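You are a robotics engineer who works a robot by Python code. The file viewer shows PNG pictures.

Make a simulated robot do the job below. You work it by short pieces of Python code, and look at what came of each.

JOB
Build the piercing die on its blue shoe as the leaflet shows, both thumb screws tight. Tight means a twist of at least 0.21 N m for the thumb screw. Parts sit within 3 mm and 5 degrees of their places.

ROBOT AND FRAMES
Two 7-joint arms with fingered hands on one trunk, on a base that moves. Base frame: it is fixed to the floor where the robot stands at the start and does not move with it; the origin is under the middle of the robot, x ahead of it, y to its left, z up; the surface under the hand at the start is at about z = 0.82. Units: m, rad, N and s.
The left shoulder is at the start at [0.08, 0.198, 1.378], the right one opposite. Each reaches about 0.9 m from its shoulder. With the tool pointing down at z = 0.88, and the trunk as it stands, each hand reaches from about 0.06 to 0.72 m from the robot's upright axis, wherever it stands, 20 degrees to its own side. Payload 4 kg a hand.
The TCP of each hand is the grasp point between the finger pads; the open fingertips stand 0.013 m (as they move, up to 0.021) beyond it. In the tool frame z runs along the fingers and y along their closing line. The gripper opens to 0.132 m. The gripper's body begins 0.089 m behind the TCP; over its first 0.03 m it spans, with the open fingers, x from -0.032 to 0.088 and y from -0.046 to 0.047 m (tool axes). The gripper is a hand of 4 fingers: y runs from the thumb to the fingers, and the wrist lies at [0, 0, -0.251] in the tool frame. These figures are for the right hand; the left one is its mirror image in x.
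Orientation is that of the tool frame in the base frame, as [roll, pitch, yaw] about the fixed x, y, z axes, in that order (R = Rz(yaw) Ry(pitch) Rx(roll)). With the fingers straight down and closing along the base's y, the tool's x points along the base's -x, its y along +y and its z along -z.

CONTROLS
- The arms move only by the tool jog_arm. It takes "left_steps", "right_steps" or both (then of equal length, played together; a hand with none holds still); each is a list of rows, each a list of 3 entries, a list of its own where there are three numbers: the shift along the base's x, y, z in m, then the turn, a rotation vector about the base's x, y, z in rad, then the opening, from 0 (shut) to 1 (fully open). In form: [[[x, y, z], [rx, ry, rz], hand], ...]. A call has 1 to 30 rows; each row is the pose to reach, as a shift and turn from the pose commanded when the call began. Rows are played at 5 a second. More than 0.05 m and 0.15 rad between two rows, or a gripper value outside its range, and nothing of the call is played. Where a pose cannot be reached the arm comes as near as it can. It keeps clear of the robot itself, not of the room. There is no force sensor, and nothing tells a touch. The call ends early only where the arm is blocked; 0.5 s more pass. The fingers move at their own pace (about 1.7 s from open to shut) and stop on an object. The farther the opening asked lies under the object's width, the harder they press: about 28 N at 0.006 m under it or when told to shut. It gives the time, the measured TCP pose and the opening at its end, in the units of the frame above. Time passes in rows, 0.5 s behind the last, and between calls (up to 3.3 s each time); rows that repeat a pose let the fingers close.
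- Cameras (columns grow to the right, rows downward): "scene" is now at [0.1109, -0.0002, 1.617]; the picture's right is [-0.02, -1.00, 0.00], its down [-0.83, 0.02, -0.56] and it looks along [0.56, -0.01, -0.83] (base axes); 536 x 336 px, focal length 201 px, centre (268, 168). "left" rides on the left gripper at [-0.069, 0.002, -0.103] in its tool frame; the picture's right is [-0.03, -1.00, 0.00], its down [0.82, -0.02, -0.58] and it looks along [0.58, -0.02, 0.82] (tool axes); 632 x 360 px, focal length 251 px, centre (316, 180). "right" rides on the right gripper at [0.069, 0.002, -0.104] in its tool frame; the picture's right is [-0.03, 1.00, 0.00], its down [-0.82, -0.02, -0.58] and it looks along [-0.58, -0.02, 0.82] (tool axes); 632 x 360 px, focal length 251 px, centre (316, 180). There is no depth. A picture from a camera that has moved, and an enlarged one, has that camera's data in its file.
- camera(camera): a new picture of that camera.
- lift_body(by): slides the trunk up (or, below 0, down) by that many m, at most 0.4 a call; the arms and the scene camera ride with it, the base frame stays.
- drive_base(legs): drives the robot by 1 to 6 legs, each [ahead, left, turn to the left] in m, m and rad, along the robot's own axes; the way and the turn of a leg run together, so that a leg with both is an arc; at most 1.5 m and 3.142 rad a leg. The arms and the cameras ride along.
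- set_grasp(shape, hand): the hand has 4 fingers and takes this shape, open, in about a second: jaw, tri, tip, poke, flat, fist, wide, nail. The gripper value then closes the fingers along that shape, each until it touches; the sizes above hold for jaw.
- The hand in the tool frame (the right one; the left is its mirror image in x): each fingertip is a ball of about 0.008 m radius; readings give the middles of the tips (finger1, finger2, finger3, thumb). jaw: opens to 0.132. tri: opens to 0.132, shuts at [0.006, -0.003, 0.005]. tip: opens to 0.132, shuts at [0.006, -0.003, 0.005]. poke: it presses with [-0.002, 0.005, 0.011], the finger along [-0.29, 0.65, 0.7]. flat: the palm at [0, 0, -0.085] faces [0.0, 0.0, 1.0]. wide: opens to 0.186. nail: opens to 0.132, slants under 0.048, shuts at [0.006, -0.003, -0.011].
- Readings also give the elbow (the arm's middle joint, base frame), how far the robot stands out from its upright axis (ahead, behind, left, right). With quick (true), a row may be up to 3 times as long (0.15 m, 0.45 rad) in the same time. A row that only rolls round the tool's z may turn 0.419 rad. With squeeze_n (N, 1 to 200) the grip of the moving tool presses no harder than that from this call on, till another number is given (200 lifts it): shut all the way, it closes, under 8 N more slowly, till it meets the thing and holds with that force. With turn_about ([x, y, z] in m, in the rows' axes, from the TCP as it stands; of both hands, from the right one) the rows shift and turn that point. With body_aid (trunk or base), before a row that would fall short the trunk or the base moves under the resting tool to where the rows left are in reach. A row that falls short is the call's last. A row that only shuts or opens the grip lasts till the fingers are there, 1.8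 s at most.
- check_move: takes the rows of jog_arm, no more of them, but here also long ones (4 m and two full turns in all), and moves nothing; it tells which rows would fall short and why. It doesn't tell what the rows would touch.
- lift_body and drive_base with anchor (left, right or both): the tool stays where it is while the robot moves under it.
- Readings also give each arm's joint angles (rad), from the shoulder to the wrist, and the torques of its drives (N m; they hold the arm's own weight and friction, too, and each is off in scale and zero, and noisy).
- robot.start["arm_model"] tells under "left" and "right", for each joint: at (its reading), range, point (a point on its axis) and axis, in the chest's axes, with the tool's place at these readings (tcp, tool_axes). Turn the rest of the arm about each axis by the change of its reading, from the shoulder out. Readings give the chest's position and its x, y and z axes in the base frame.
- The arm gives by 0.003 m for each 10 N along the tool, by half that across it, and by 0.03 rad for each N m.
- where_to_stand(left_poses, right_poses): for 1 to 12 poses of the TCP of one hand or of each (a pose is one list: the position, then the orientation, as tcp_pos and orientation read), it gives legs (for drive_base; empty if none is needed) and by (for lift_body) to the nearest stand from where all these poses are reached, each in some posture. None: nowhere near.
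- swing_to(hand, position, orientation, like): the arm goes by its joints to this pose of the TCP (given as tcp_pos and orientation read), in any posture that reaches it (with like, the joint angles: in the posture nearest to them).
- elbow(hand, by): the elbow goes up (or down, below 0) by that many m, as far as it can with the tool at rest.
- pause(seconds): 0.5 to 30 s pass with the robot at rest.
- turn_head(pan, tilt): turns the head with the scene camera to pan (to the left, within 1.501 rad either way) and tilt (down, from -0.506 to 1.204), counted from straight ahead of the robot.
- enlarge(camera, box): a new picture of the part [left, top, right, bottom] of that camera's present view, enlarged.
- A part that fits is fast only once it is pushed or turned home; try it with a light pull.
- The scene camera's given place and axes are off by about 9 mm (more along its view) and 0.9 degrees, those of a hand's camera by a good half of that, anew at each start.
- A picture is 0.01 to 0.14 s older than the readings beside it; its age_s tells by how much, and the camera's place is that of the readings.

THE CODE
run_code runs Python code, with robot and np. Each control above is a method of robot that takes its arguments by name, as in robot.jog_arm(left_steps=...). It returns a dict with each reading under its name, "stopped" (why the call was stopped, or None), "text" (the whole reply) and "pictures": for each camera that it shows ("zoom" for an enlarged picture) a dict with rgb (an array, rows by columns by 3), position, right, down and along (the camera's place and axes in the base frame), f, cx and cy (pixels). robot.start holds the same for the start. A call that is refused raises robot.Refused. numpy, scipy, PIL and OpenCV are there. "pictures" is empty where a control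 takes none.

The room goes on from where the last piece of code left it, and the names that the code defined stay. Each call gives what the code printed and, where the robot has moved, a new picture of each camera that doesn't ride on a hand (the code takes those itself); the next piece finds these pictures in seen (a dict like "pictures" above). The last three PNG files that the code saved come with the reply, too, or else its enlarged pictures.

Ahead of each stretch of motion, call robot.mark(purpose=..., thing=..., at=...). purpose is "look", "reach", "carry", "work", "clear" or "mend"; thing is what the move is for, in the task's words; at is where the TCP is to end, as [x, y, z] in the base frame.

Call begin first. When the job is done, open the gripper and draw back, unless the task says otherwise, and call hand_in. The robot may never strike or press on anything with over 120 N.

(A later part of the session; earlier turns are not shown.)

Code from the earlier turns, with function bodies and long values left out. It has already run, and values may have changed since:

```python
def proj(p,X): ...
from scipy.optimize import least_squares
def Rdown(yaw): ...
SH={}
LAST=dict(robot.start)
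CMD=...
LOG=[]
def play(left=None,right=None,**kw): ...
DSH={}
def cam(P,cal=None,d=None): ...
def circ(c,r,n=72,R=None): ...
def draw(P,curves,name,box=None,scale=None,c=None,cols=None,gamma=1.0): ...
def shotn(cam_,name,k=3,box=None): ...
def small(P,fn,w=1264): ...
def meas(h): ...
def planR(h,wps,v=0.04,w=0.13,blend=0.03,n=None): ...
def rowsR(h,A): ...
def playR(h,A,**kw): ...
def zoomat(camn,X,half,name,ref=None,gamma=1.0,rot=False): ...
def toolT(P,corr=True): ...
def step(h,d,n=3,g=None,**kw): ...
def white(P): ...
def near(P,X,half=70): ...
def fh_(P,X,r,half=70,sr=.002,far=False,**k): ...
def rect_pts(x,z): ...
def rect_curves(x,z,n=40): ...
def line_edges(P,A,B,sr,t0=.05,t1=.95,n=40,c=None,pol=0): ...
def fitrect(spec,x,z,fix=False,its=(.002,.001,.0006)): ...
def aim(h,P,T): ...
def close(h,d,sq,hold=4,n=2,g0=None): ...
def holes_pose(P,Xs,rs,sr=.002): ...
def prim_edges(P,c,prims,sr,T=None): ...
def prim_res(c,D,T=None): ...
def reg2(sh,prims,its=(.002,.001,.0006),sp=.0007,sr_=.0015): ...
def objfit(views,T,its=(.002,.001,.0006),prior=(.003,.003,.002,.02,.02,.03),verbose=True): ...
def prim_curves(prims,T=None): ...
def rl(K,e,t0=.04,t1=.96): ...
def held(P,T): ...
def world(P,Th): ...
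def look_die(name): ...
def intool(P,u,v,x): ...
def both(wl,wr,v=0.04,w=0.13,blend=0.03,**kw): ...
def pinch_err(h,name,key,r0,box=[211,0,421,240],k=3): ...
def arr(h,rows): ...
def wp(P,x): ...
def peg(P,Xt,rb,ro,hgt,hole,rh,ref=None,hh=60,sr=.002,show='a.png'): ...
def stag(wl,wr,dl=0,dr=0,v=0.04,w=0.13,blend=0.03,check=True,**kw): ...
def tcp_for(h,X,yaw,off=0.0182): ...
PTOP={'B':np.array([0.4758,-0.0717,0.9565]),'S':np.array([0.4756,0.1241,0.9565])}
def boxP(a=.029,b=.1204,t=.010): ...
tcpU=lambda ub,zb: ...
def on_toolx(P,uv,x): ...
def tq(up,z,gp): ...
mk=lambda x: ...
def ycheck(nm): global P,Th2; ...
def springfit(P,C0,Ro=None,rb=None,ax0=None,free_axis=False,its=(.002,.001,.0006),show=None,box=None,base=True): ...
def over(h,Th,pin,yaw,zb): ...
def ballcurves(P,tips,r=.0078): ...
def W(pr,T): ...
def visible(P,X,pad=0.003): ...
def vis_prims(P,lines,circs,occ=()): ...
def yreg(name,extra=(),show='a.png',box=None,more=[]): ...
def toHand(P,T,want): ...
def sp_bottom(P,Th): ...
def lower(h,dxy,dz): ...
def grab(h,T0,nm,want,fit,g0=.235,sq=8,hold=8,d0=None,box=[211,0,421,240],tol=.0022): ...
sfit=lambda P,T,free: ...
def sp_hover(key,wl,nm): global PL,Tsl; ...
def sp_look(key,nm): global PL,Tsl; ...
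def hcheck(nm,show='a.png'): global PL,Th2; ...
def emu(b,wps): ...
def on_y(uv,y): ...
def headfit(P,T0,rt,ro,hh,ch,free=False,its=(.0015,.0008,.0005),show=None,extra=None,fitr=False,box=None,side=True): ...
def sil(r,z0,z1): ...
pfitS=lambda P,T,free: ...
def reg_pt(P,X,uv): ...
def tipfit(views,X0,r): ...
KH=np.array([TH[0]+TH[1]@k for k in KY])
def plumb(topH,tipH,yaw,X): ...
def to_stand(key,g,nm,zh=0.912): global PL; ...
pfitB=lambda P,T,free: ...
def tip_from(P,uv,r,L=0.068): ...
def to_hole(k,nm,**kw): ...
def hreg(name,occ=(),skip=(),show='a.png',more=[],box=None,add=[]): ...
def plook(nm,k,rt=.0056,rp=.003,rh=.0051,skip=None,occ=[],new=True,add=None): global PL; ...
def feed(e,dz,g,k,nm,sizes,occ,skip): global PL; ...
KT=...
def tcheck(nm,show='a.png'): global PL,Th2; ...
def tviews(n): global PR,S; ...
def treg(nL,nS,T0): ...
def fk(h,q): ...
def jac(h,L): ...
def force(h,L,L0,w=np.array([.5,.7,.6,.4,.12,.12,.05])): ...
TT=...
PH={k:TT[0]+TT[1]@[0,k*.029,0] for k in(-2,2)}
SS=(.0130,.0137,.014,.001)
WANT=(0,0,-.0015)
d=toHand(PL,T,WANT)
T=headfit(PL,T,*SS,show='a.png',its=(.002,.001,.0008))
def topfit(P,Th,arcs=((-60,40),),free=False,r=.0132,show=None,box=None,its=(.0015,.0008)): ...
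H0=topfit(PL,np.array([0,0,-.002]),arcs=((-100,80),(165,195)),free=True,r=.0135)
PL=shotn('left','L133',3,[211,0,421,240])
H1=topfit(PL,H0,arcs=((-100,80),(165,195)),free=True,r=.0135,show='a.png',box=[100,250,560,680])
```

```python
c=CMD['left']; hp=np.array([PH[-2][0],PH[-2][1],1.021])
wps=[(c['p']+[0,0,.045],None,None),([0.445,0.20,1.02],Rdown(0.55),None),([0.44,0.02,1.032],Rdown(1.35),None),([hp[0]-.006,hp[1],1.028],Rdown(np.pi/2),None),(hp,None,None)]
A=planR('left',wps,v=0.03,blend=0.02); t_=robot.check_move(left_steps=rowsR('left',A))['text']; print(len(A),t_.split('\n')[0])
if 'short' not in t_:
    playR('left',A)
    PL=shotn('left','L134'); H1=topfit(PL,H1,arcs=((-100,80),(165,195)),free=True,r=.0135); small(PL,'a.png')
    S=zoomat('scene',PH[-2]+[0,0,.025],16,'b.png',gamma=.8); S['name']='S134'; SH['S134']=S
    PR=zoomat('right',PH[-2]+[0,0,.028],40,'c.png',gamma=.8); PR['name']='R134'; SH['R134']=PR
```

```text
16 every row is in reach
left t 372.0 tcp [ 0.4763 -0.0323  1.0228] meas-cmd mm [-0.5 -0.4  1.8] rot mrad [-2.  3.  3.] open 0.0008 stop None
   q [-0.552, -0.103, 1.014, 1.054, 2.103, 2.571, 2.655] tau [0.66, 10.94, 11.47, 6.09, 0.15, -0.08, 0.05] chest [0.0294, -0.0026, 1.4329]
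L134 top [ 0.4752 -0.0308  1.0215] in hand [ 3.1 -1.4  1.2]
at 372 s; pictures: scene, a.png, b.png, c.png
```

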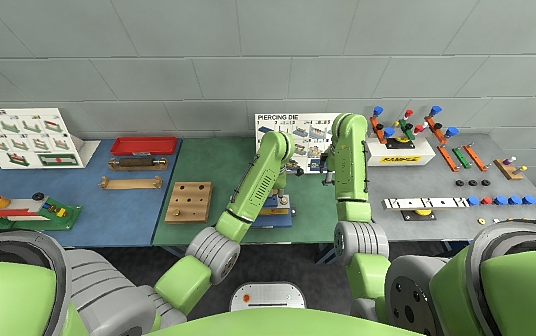

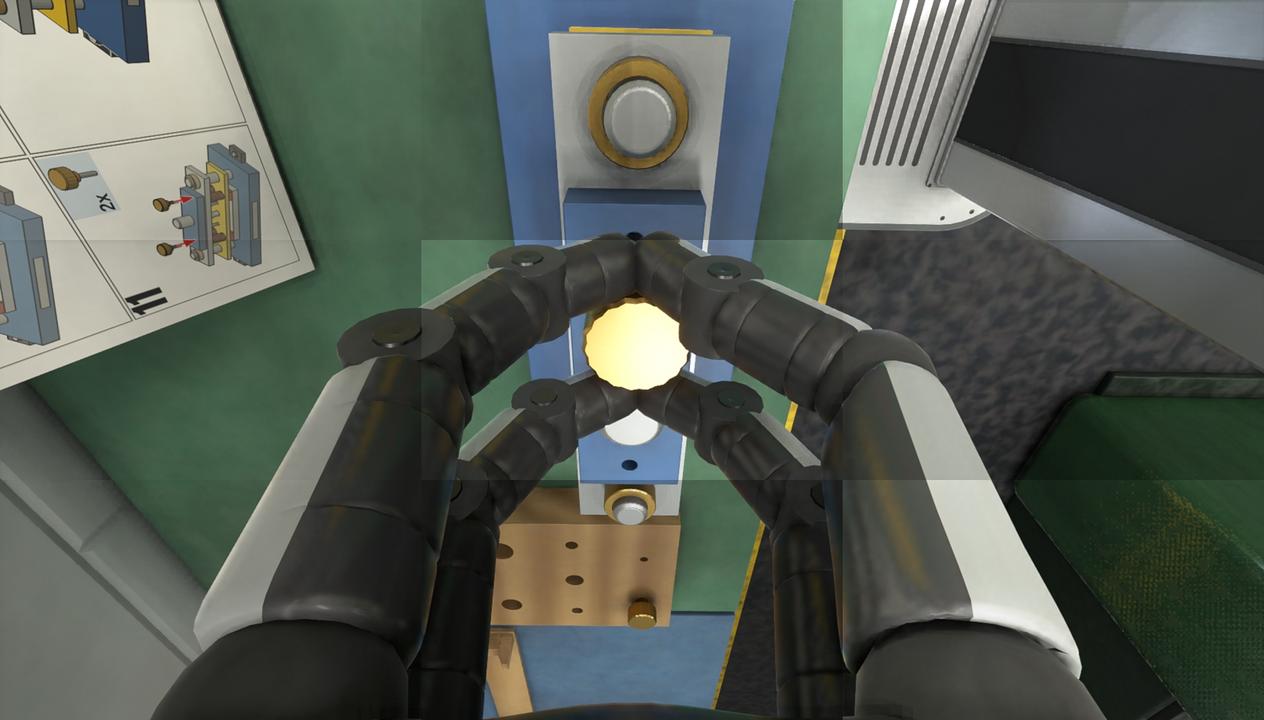

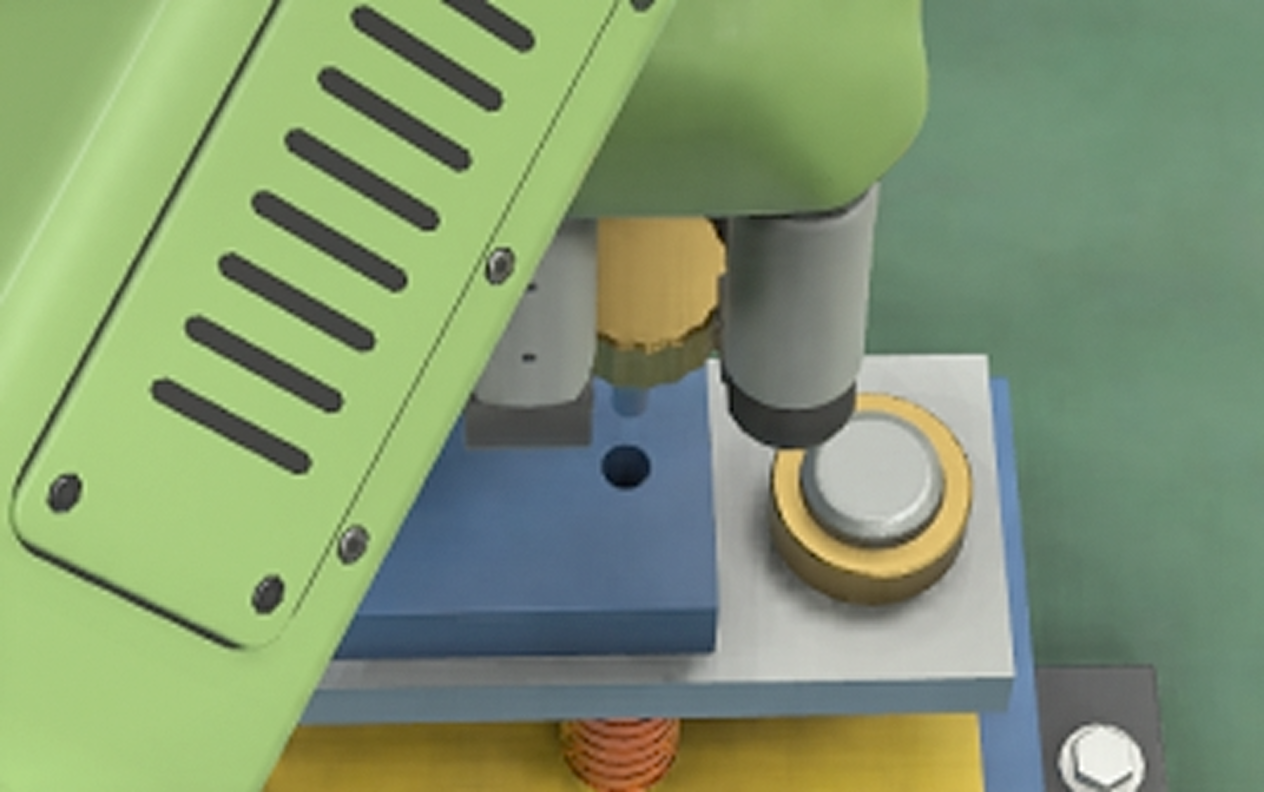

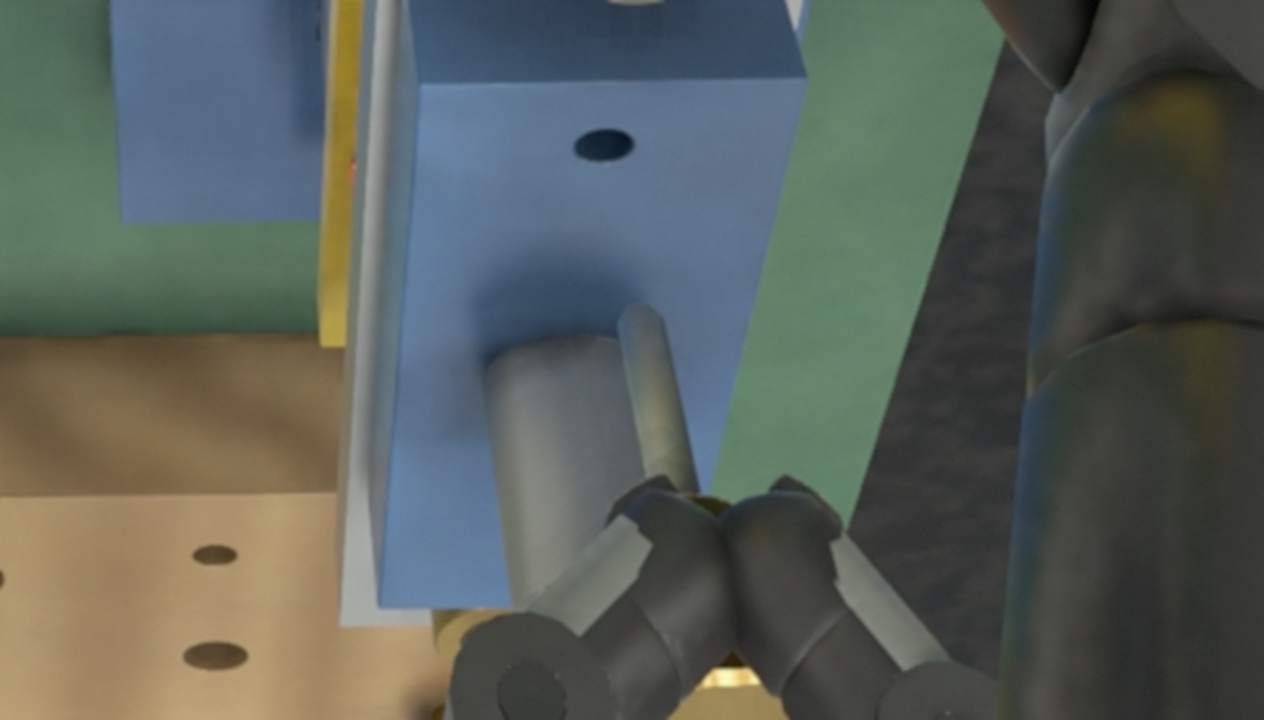

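```python
KTW=np.array([TT[0]+TT[1]@k for k in KT])
def regS(n,k=-2):
    pr=[('c',PH[k],.0038),rl(KTW,3,.05,.6),rl(KTW,0,.02,.3)] if k<0 else [('c',PH[k],.0038),rl(KTW,0,.5,.9)]
    return pr
print(KTW, KH)
reg2('S134',[('c',PH[-2],.0038),rl(KTW,3,.35,.95),rl(KTW,2,.7,.97),rl(KH,1,.05,.95),rl(KH,2,.03,.4),('c',PTOP['B'],.0094,(100,330))],(.003,.0015,.001),sp=.002,sr_=.002)
draw(SH['S134'],prim_curves([('c',PH[-2],.0038)]+[rl(KTW,i) for i in range(4)]+[rl(KH,i) for i in range(4)]),'b.png',box=[200,130,340,230],gamma=.8)
draw(SH['R134'],prim_curves([('c',PH[-2],.0038)]+[rl(KTW,i) for i in range(4)]),'c.png',gamma=.8)
```

```text
[[ 0.5017 -0.045   0.9569]
 [ 0.5013  0.0974  0.9569]
 [ 0.4517  0.0973  0.9569]
 [ 0.4521 -0.0451  0.9569]] [[ 0.4467  0.1463  0.9389]
 [ 0.4472 -0.0945  0.9387]
 [ 0.5052 -0.0944  0.9386]
 [ 0.5047  0.1464  0.9388]]
reg2 S134 [-4.4 -1.9 -3.4 -1.7  5.1 -1.9] 0 [(37, -0.1), (18, -1.4), (24, -0.3), (25, 0.5), (7, -0.8), (30, 0.1)]
at 372 s; pictures: b.png, c.png
```

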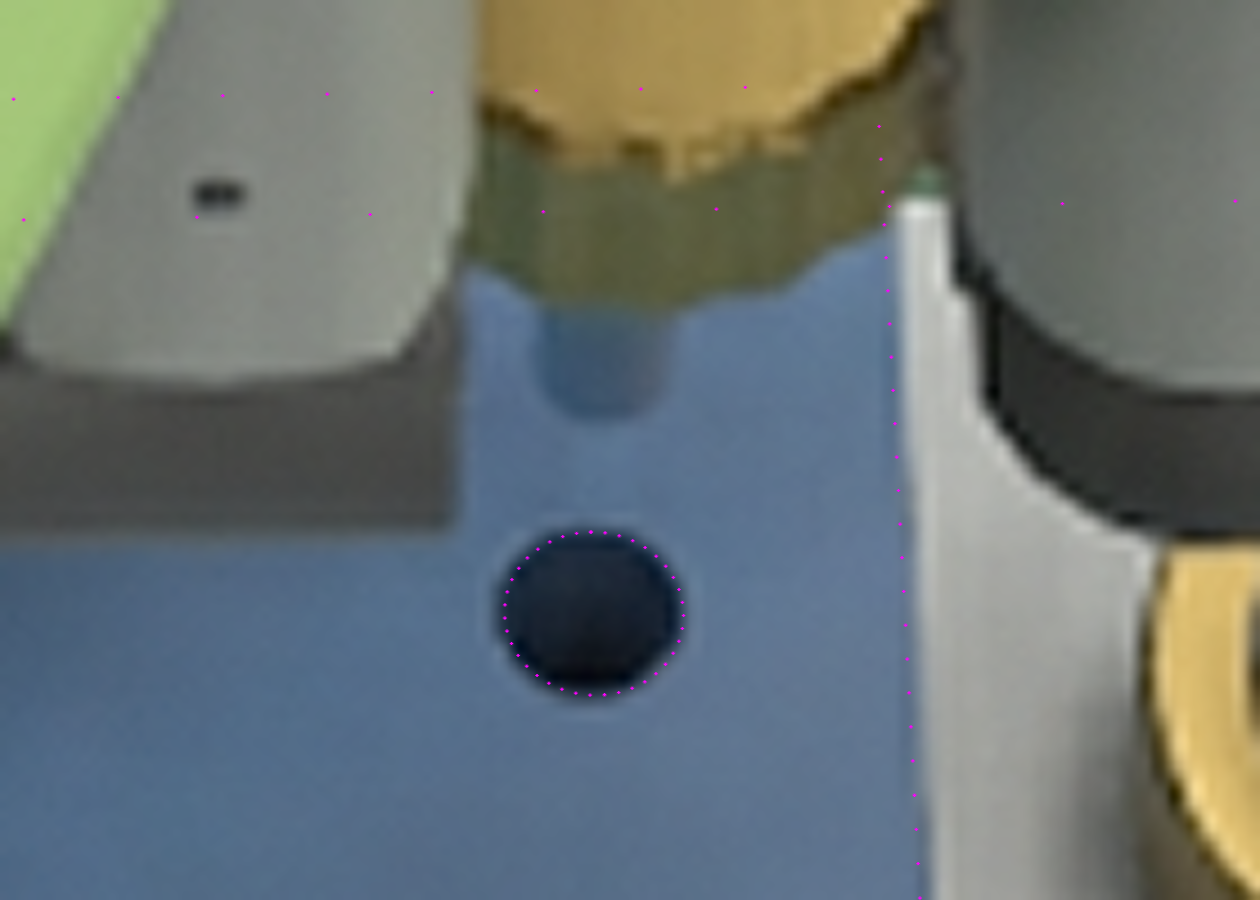

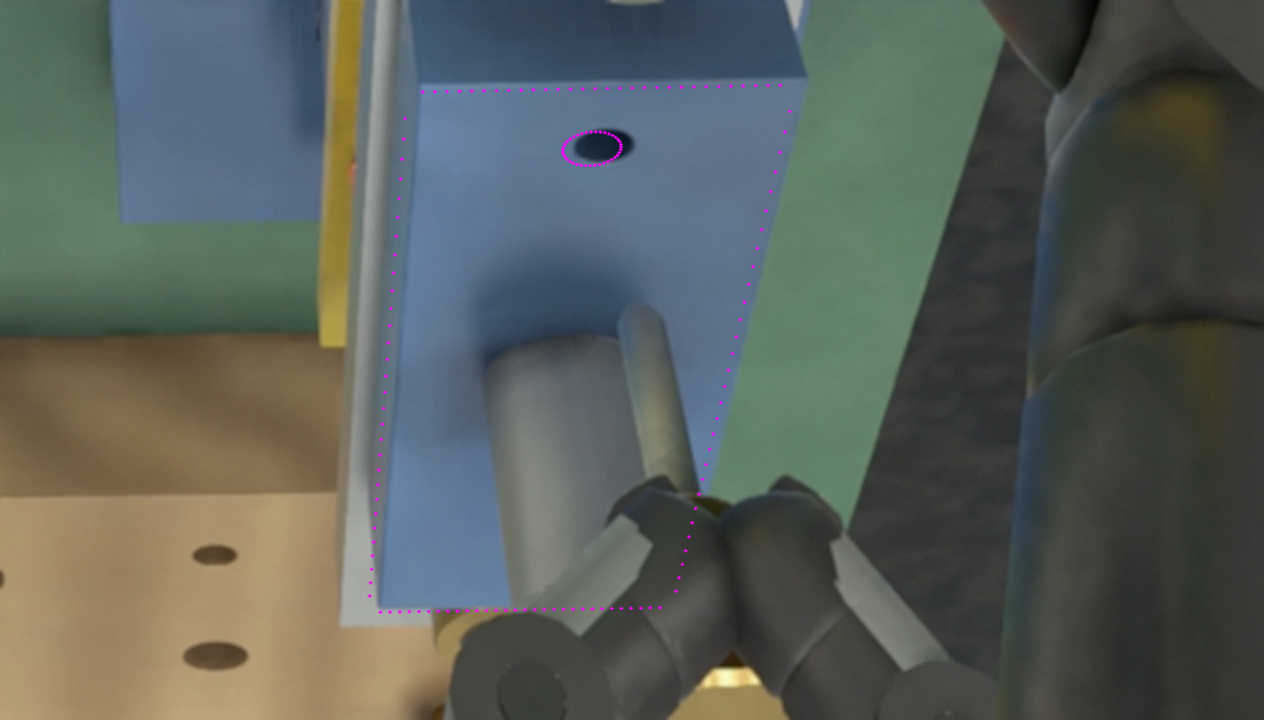

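```python
def regh(n,k,its=(.003,.0015,.001)):
    """shift a view so that the plate hole k fits"""
    P=SH[n]; d=DSH.get(n,np.zeros(6)).copy()
    for sr in its:
        D=prim_edges(P,cam(P,d=d),[('c',PH[k],.0039)],sr)
        mk=lambda x:d+np.r_[0,0,0,x,0]
        x=least_squares(lambda x:np.concatenate(prim_res(cam(P,d=mk(x)),D)),[0,0],x_scale=1e-3,loss='soft_l1',f_scale=.5).x; d=mk(x)
    DSH[n]=d; print(n,np.round(d*1e3,1),np.round(proj(cam(P),PH[k]),1))
DSH['S134']=np.zeros(6); DSH['R134']=np.zeros(6)
reg_pt(SH['R134'],PH[-2],np.array([302,72.5])); regh('R134',-2,(.001,.0006)); regh('S134',-2)
def cylcurves(P,tip,top,r=.003,ch=.0007,Lth=.028):
    a=(top-tip)/np.linalg.norm(top-tip); c=cam(P); v=c['position']-tip; s=np.cross(a,v); s/=np.linalg.norm(s); u=np.cross(s,a)
    th=np.linspace(-np.pi/2,np.pi/2,15); ring=lambda z,rr:tip+a*z+rr*(np.outer(np.cos(th),u)+np.outer(np.sin(th),s))
    zz=np.linspace(ch,Lth,20)
    return [ring(0,r-ch),ring(ch,r),tip+np.outer(zz,a)+r*s,tip+np.outer(zz,a)-r*s]
def tipfit(obs,tip0,top0,rt=.0024):
    """obs: list of (P, tip-end uv or None, [axis uv..], head-top centre uv or None)"""
    def f(x):
        tip=x[:3]; top=x[3:]; a=(top-tip)/np.linalg.norm(top-tip); out=[(top-top0)/.002]
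        for P,e,ax,tp in obs:
            c=cam(P); v=c['position']-tip; u=v-a*(v@a); u/=np.linalg.norm(u); p0=proj(c,tip); p1=proj(c,top); t=(p1-p0)/np.linalg.norm(p1-p0); n=np.array([-t[1],t[0]])
            if e is not None: out.append([(proj(c,tip+u*rt)-e)@t])
            for q in ax: out.append([(np.array(q)-p0)@n*2])
            if tp is not None: out.append(p1-tp)
        return np.concatenate(out)
    s=least_squares(f,np.r_[tip0,top0],x_scale=1e-3); tip,top=s.x[:3],s.x[3:]; print('tip',np.round(tip,4),'top',np.round(top,4),'L %.1f'%(np.linalg.norm(top-tip)*1e3),'axis',np.round((top-tip)/np.linalg.norm(top-tip),3),np.round(s.fun,1)); return tip,top
top0=meas('left')+[0,0,.003]
tip,top=tipfit([(SH['S134'],np.array([267.0,177.0]),[(267.3,167.8)],None),(SH['R134'],np.array([320.5,152.5]),[(321.3,165),(334.5,235)],None)],top0-[0,0,.048],top0)
print(np.round((tip-PH[-2])*1e3,1))
draw(SH['S134'],cylcurves(SH['S134'],tip,top)+[circ(PH[-2],.0039,30),circ(top,.013,40),circ(top-[0,0,.014],.0137,40)],'b.png',box=[215,90,325,220],gamma=.8)
draw(SH['R134'],cylcurves(SH['R134'],tip,top)+[circ(PH[-2],.0039,30),circ(top,.013,40)],'c.png',box=[230,50,430,360],gamma=.8)
```

```text
reg [-0.8  0.3  0.1 -0.7 -2.2  1. ]
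R134 [-0.8  0.3  0.1 -0.6 -2.4  1. ] [302.3  72.7]
S134 [ 0.   0.   0.  -0.   0.3  0. ] [265.5 198. ]
tip [ 0.4766 -0.0318  0.9798] top [ 0.4769 -0.0322  1.0258] L 46.0 axis [ 0.007 -0.007  1.   ] [ 0.3  0.1 -0.  -0.2 -0.   0.1 -0.1  0. ]
[-0.3  0.  23. ]
at 372 s; pictures: b.png, c.png
```

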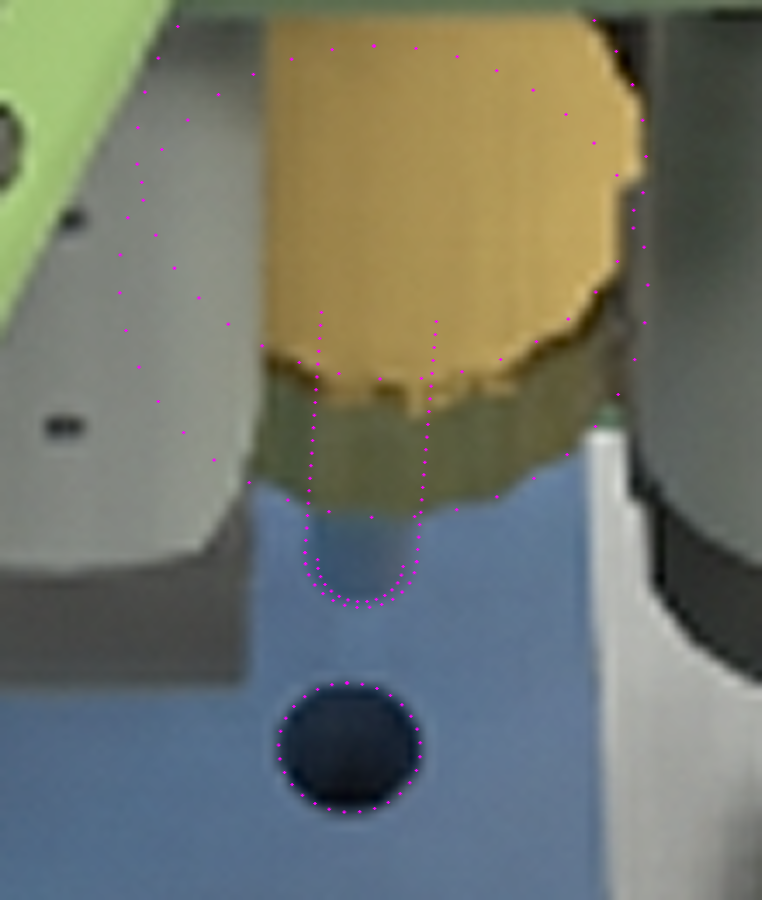

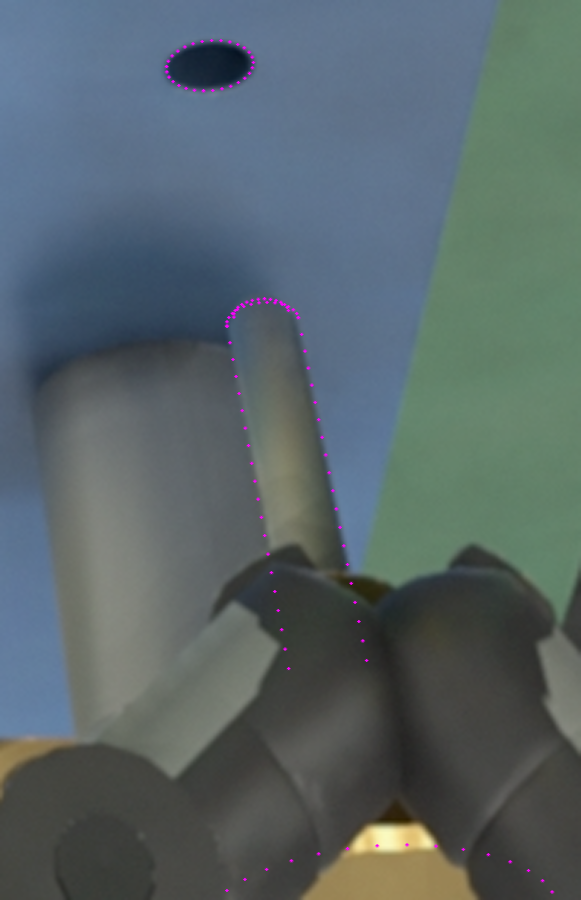

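```python
TIPO=tip-meas('left'); TOPO=top-meas('left'); print(TIPO,TOPO)
def sviews(n,k,zs=.012,half=(14,30),guess=None):
    global S,PR
    S=zoomat('scene',PH[k]+[0,0,zs],half[0],None); S['name']='S%d'%n; SH[S['name']]=S
    PR=zoomat('right',PH[k]+[0,0,zs],half[1],None); PR['name']='R%d'%n; SH[PR['name']]=PR
    return S,PR
step('left',[.0002,0,-.0195],4)
S,PR=sviews(135,-2); DSH['R135']=DSH['R134'].copy(); DSH['S135']=DSH['S134'].copy()
regh('R135',-2); 
tip=meas('left')+TIPO; top=meas('left')+TOPO; print(np.round((tip-PH[-2])*1e3,1))
draw(S,cylcurves(S,tip,top)+[circ(PH[-2],.0039,30),circ(top,.013,40)],'b.png',gamma=.8)
draw(PR,cylcurves(PR,tip,top)+[circ(PH[-2],.0039,30)],'c.png',gamma=.8)
```

```text
[ 0.0003  0.0005 -0.043 ] [0.0006 0.0001 0.003 ]
left t 373.1 tcp [ 0.4772 -0.0326  1.0007] meas-cmd mm [ 0.2 -0.7 -0.8] rot mrad [-4.  3.  1.] open 0.0008 stop None
   q [-0.552, -0.087, 0.925, 1.093, 2.162, 2.498, 2.712] tau [-0.05, 10.97, 11.66, 6.24, 0.08, -0.04, 0.06] chest [0.0294, -0.0029, 1.4329]
R135 [-0.8  0.3  0.1 -0.5 -1.5  1. ] [312.  119.9]
[ 0.6 -0.3  0.9]
at 373 s; pictures: scene, b.png, c.png
```

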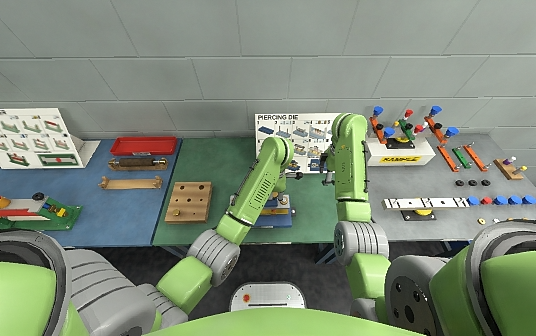

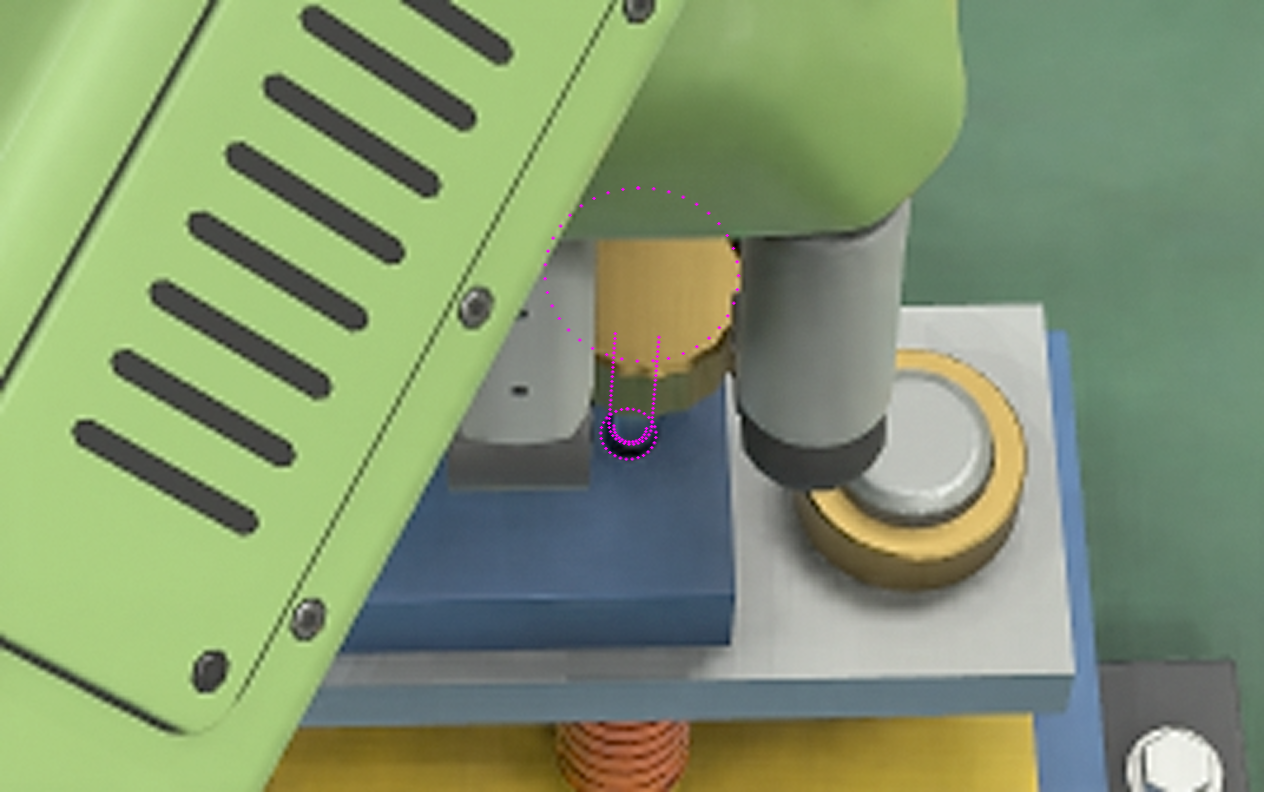

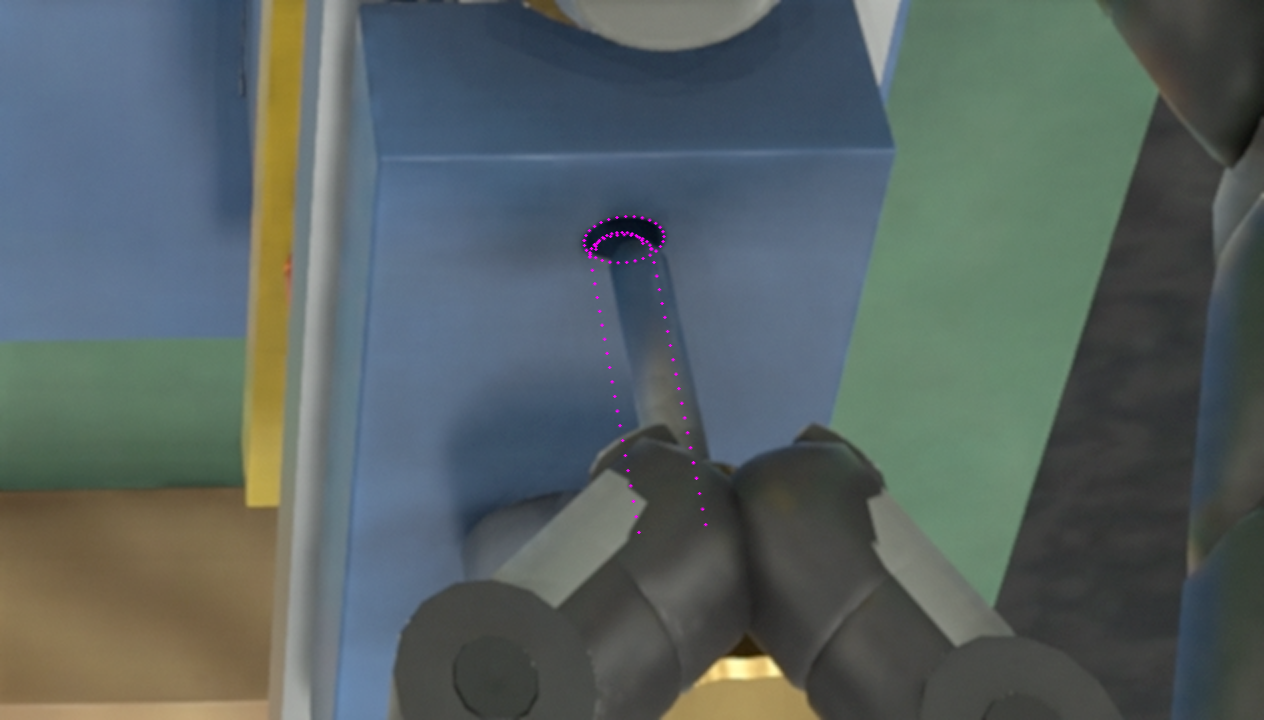

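```python
robot.mark(purpose='carry',thing='thumb screw',at=[0.4773,-0.0319,0.9815])
play(left=arr('left',[([.0003,0,-z],None) for z in(.0015,.004,.008,.012,.016,.0185,.020)]))
def slook(n,k,a=True):
    global PL,H1
    S,PR=sviews(n,k); DSH['R%d'%n]=DSH['R135'].copy()
    PL=shotn('left','L%d'%n,3,[211,0,421,240])
    draw(PL,[],'a.png',box=[100,250,560,680]); draw(S,[],'b.png',gamma=.8); draw(PR,[],'c.png',gamma=.8); print(LAST['left_fingertips'])
slook(136,-2)
```

```text
left t 374.9 tcp [ 0.4764 -0.0323  0.981 ] meas-cmd mm [-0.9 -0.4 -0.5] rot mrad [-4.  1.  1.] open 0.0008 stop None
   q [-0.553, -0.068, 0.848, 1.114, 2.217, 2.423, 2.768] tau [-0.68, 11.57, 11.26, 6.43, 0.46, 0.12, 0.07] chest [0.0298, -0.0025, 1.4326]
[[-0.0176, 0.0056, 0.004], [0.0185, 0.0036, 0.0035], [0.0182, -0.0082, 0.004], [-0.0186, -0.0061, 0.004]]
at 375 s; pictures: scene, a.png, b.png, c.png
```

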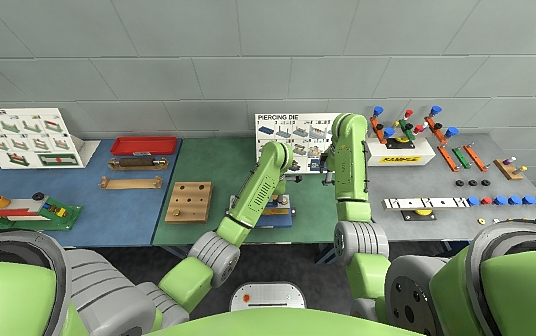

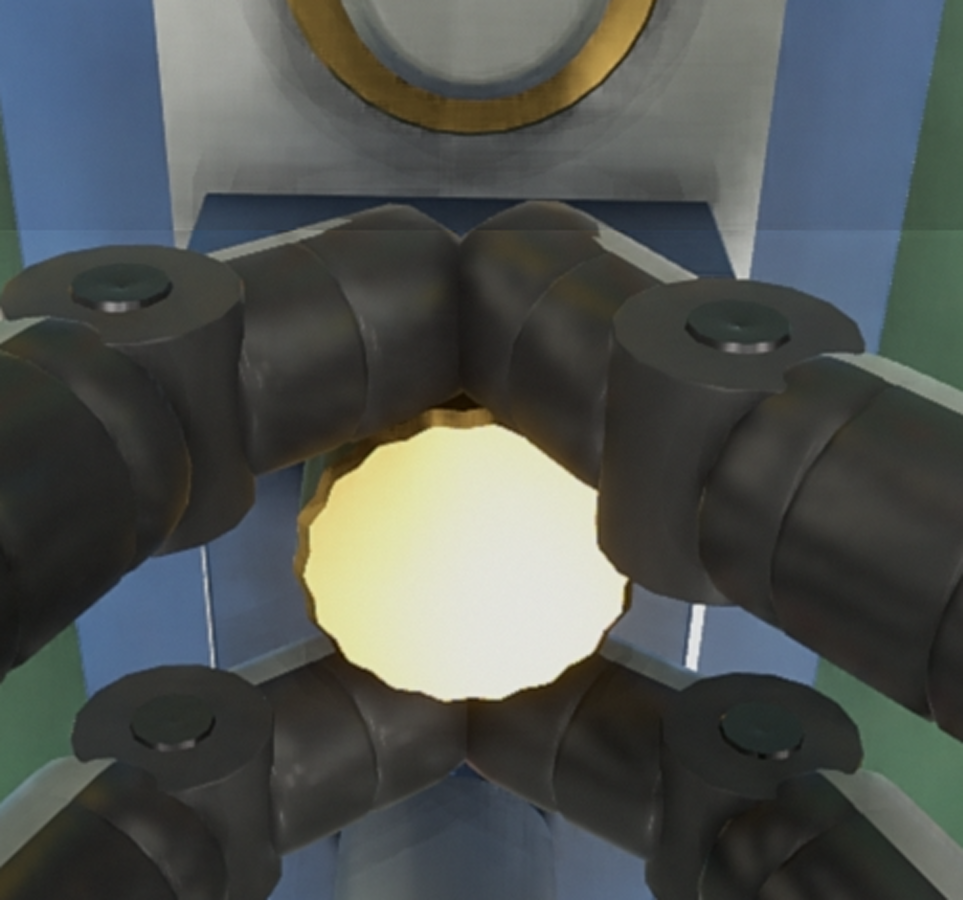

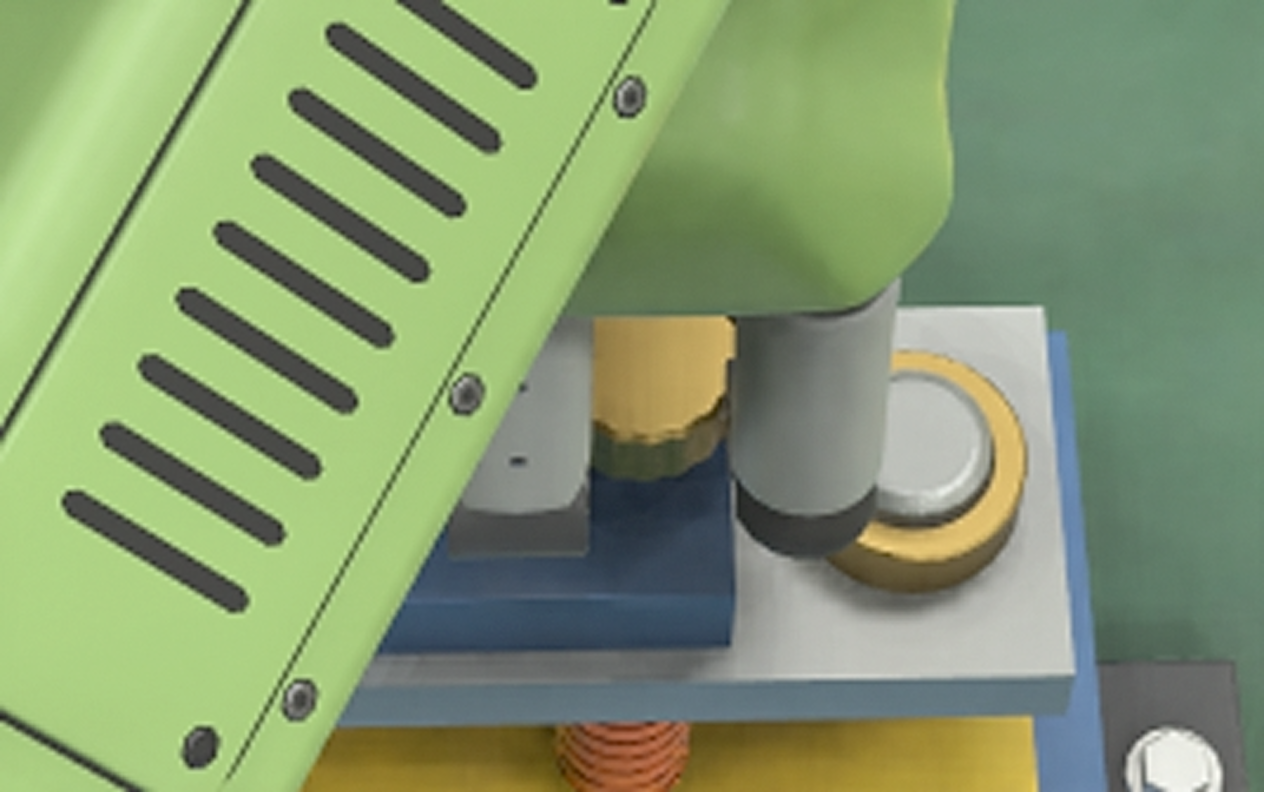

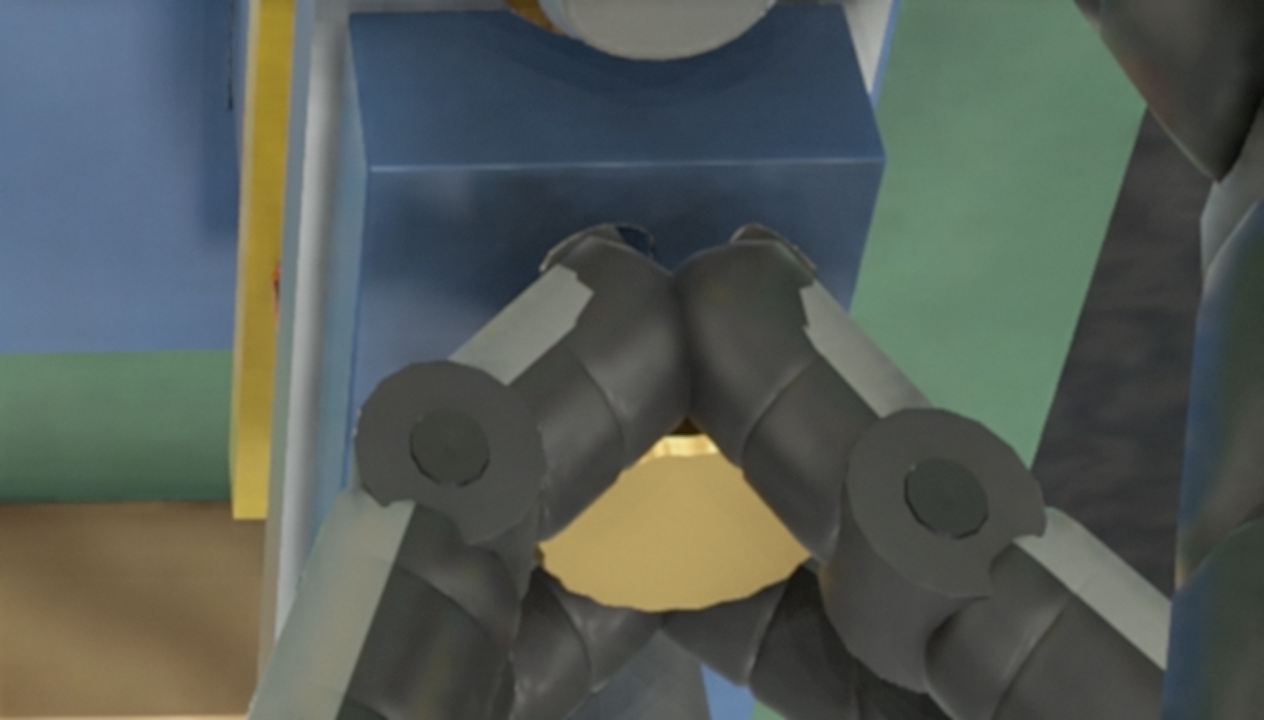

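```python
def roll(dyaw,dz=0,dxy=(0,0),w=.4,g=None,pre=0,ease=True,**kw):
    c=CMD['left']; N=int(np.ceil(abs(dyaw)/w+(1 if ease else 0))); wt=np.ones(N)
    if ease and N>=4: wt[0]=.5; wt[-1]=.5
    u=np.cumsum(wt)/wt.sum()
    A=np.array([np.r_[c['p']+[dxy[0]*x,dxy[1]*x,dz*x+pre*min(1,(i+1)/2)],c['yaw']+dyaw*x,c['g'] if g is None else g] for i,x in enumerate(u)])
    return A
print(CMD['left'])
robot.mark(purpose='work',thing='thumb screw',at=[0.4772,-0.0319,0.979])
try:
    play(left=roll(-np.pi*1.5-.1,dz=-.001,pre=-.0015,dxy=(-.0003,0),w=.36))
    slook(137,-2)
except robot.Refused as e: print('refused',e)
```

```text
{'p': array([ 0.4773, -0.0319,  0.9815]), 'R': array([[ 0.,  1.,  0.],
       [ 1., -0., -0.],
       [-0.,  0., -1.]]), 'yaw': np.float64(1.5707963267948963), 'g': np.float64(0.0)}
left t 378.4 tcp [ 0.4765 -0.0309  0.9788] meas-cmd mm [-0.5  1.  -0.2] rot mrad [ 6.  3. -5.] open 0.0005 stop None
   q [-0.555, -0.264, 1.466, 0.445, 2.461, 2.026, -1.798] tau [-1.28, 11.01, 12.93, 6.5, 0.64, -0.24, -0.01] chest [0.0297, -0.0024, 1.4326]
[[-0.0183, 0.0046, 0.0058], [0.0185, 0.0036, 0.0035], [0.0179, -0.0065, 0.0032], [-0.0186, -0.0061, 0.004]]
at 378 s; pictures: scene, a.png, b.png, c.png
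```

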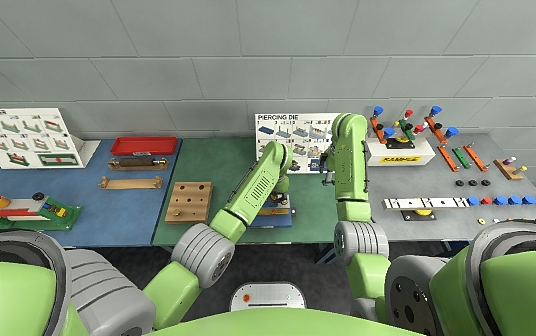

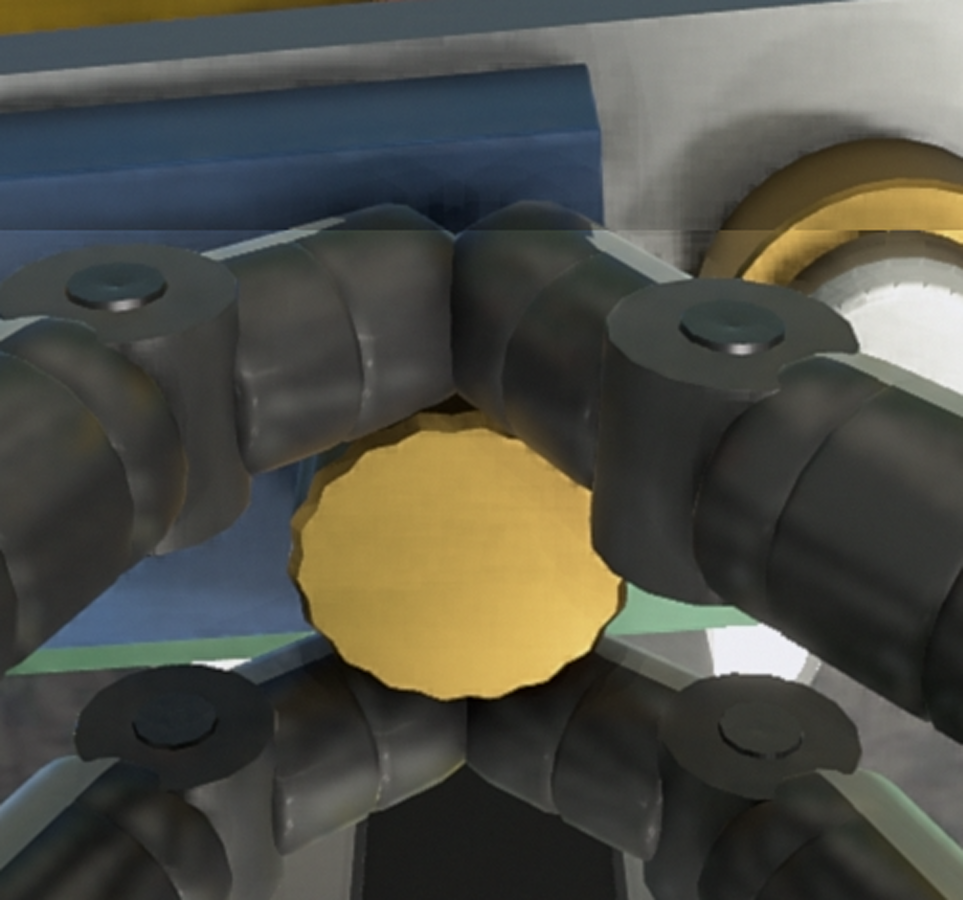

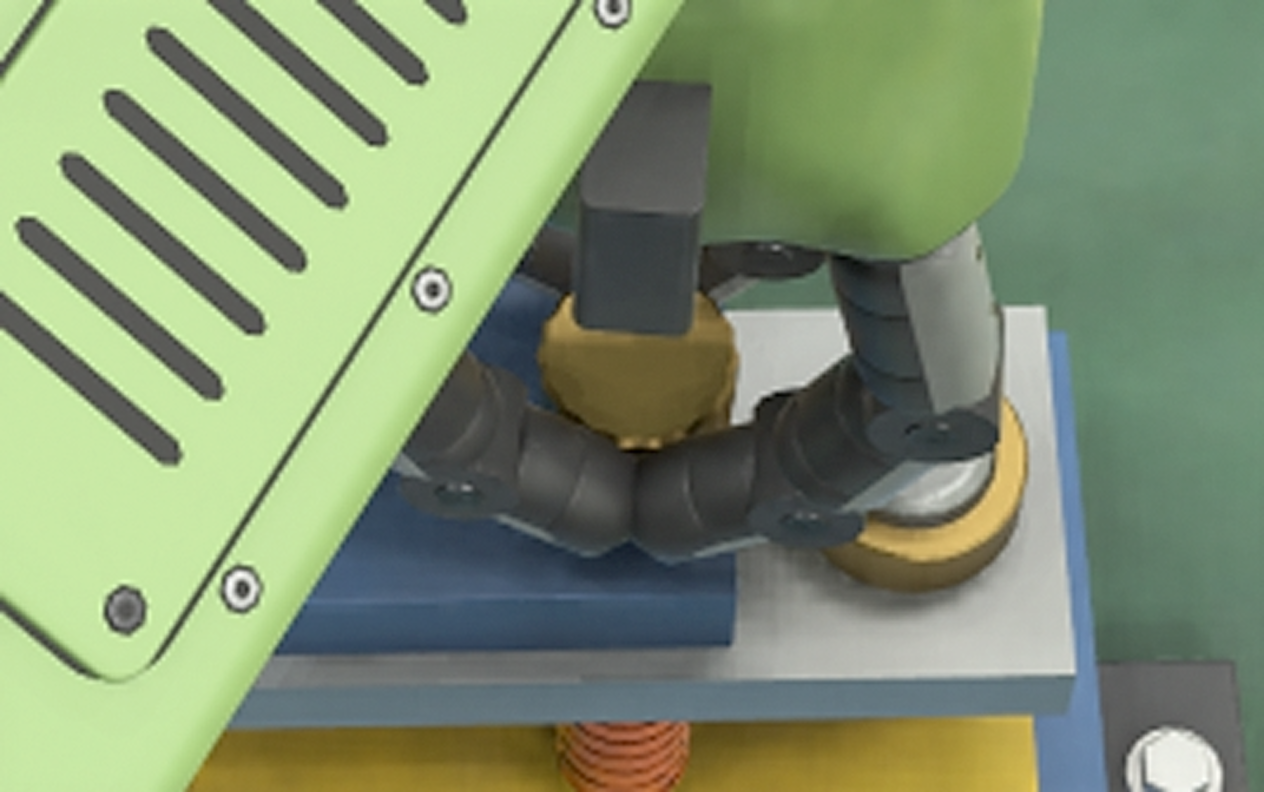

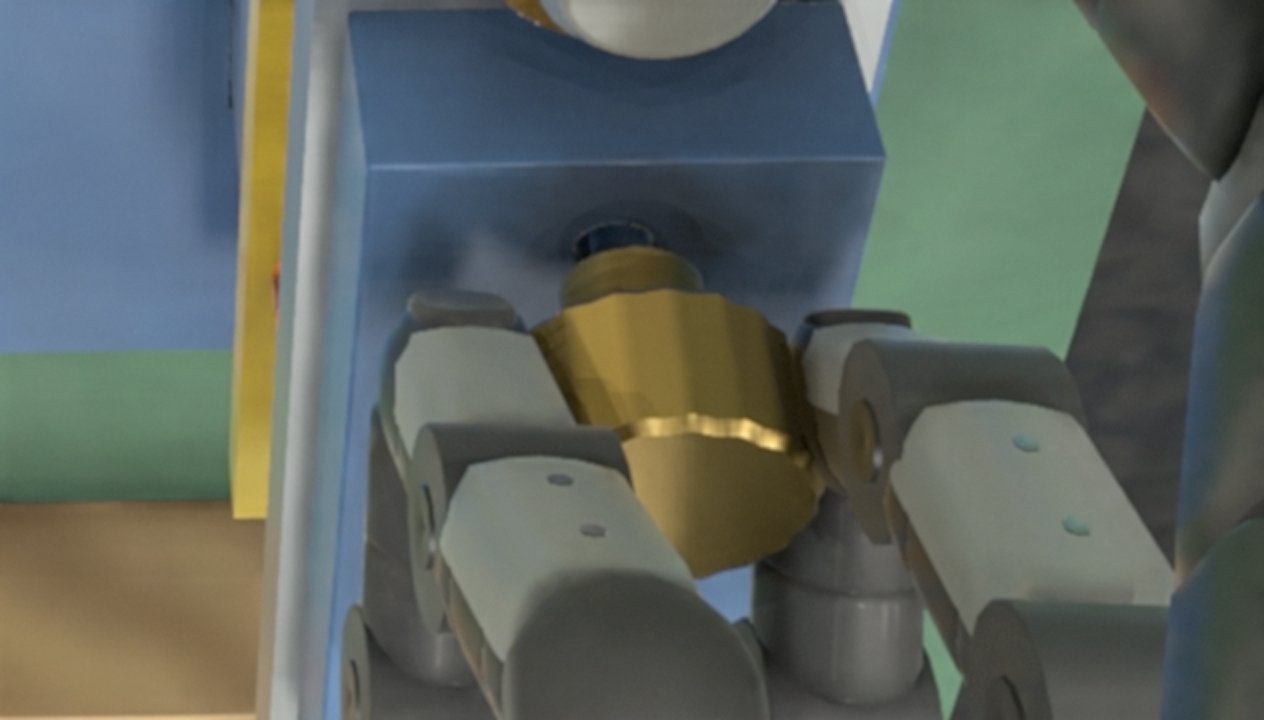

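```python
def regR(n):
    if n not in DSH or not DSH[n].any(): DSH[n]=DSH['R135'].copy()
    P=SH[n]; d=DSH[n].copy()
    pr=[rl(KTW,3,.05,.95),rl(KTW,0,.01,.08),rl(KTW,2,.92,.99)]
    for sr in(.002,.001,.0006):
        D=prim_edges(P,cam(P,d=d),pr,sr); mk=lambda x:d+np.r_[0,0,0,x,0]
        x=least_squares(lambda x:np.concatenate(prim_res(cam(P,d=mk(x)),D)),[0,0],x_scale=1e-3,loss='soft_l1',f_scale=.5).x; d=mk(x)
    DSH[n]=d
def gapR(n,k,z0,show='c.png',rn=.0065):
    regR(n); P=SH[n]; c=cam(P); v=c['position']-PH[k]; a=np.degrees(np.arctan2(v[1],v[0])); x=np.r_[PH[k][0],z0]
    mk=lambda x:[('c',[x[0],PH[k][1],.9569+x[1]],rn,(a-60,a+60))]
    for sr in(.0012,.0008,.0005):
        D=prim_edges(P,c,mk(x),sr)
        x=least_squares(lambda y:np.concatenate(prim_res(c,[(mk(y)[0],D[0][1])])),x,x_scale=1e-3,loss='soft_l1',f_scale=.5).x
    print(n,'gap mm %.2f'%(x[1]*1e3),'x %.4f'%x[0]); C=np.r_[x[0],PH[k][1],.9569+x[1]]
    if show: draw(P,[circ(C,rn,30),circ(C+[0,0,.008],.0137,40),circ(C+[0,0,.022],.013,40),circ(PH[k],.0039,24)]+prim_curves([rl(KTW,3)]),show,gamma=.8,box=[170,40,470,320])
    return x[1]
gapR('R137',-2,.004)
print(LAST["left joints allow a turn about the tool's z of"],LAST['left_elbow'],LOG[-2]['left_elbow'])
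```

```text
R137 gap mm 4.16 x 0.4761
[1.222, -5.236] [0.2135, 0.1285, 1.2467] [0.218, 0.125, 1.1695]
at 378 s; pictures: c.png
```

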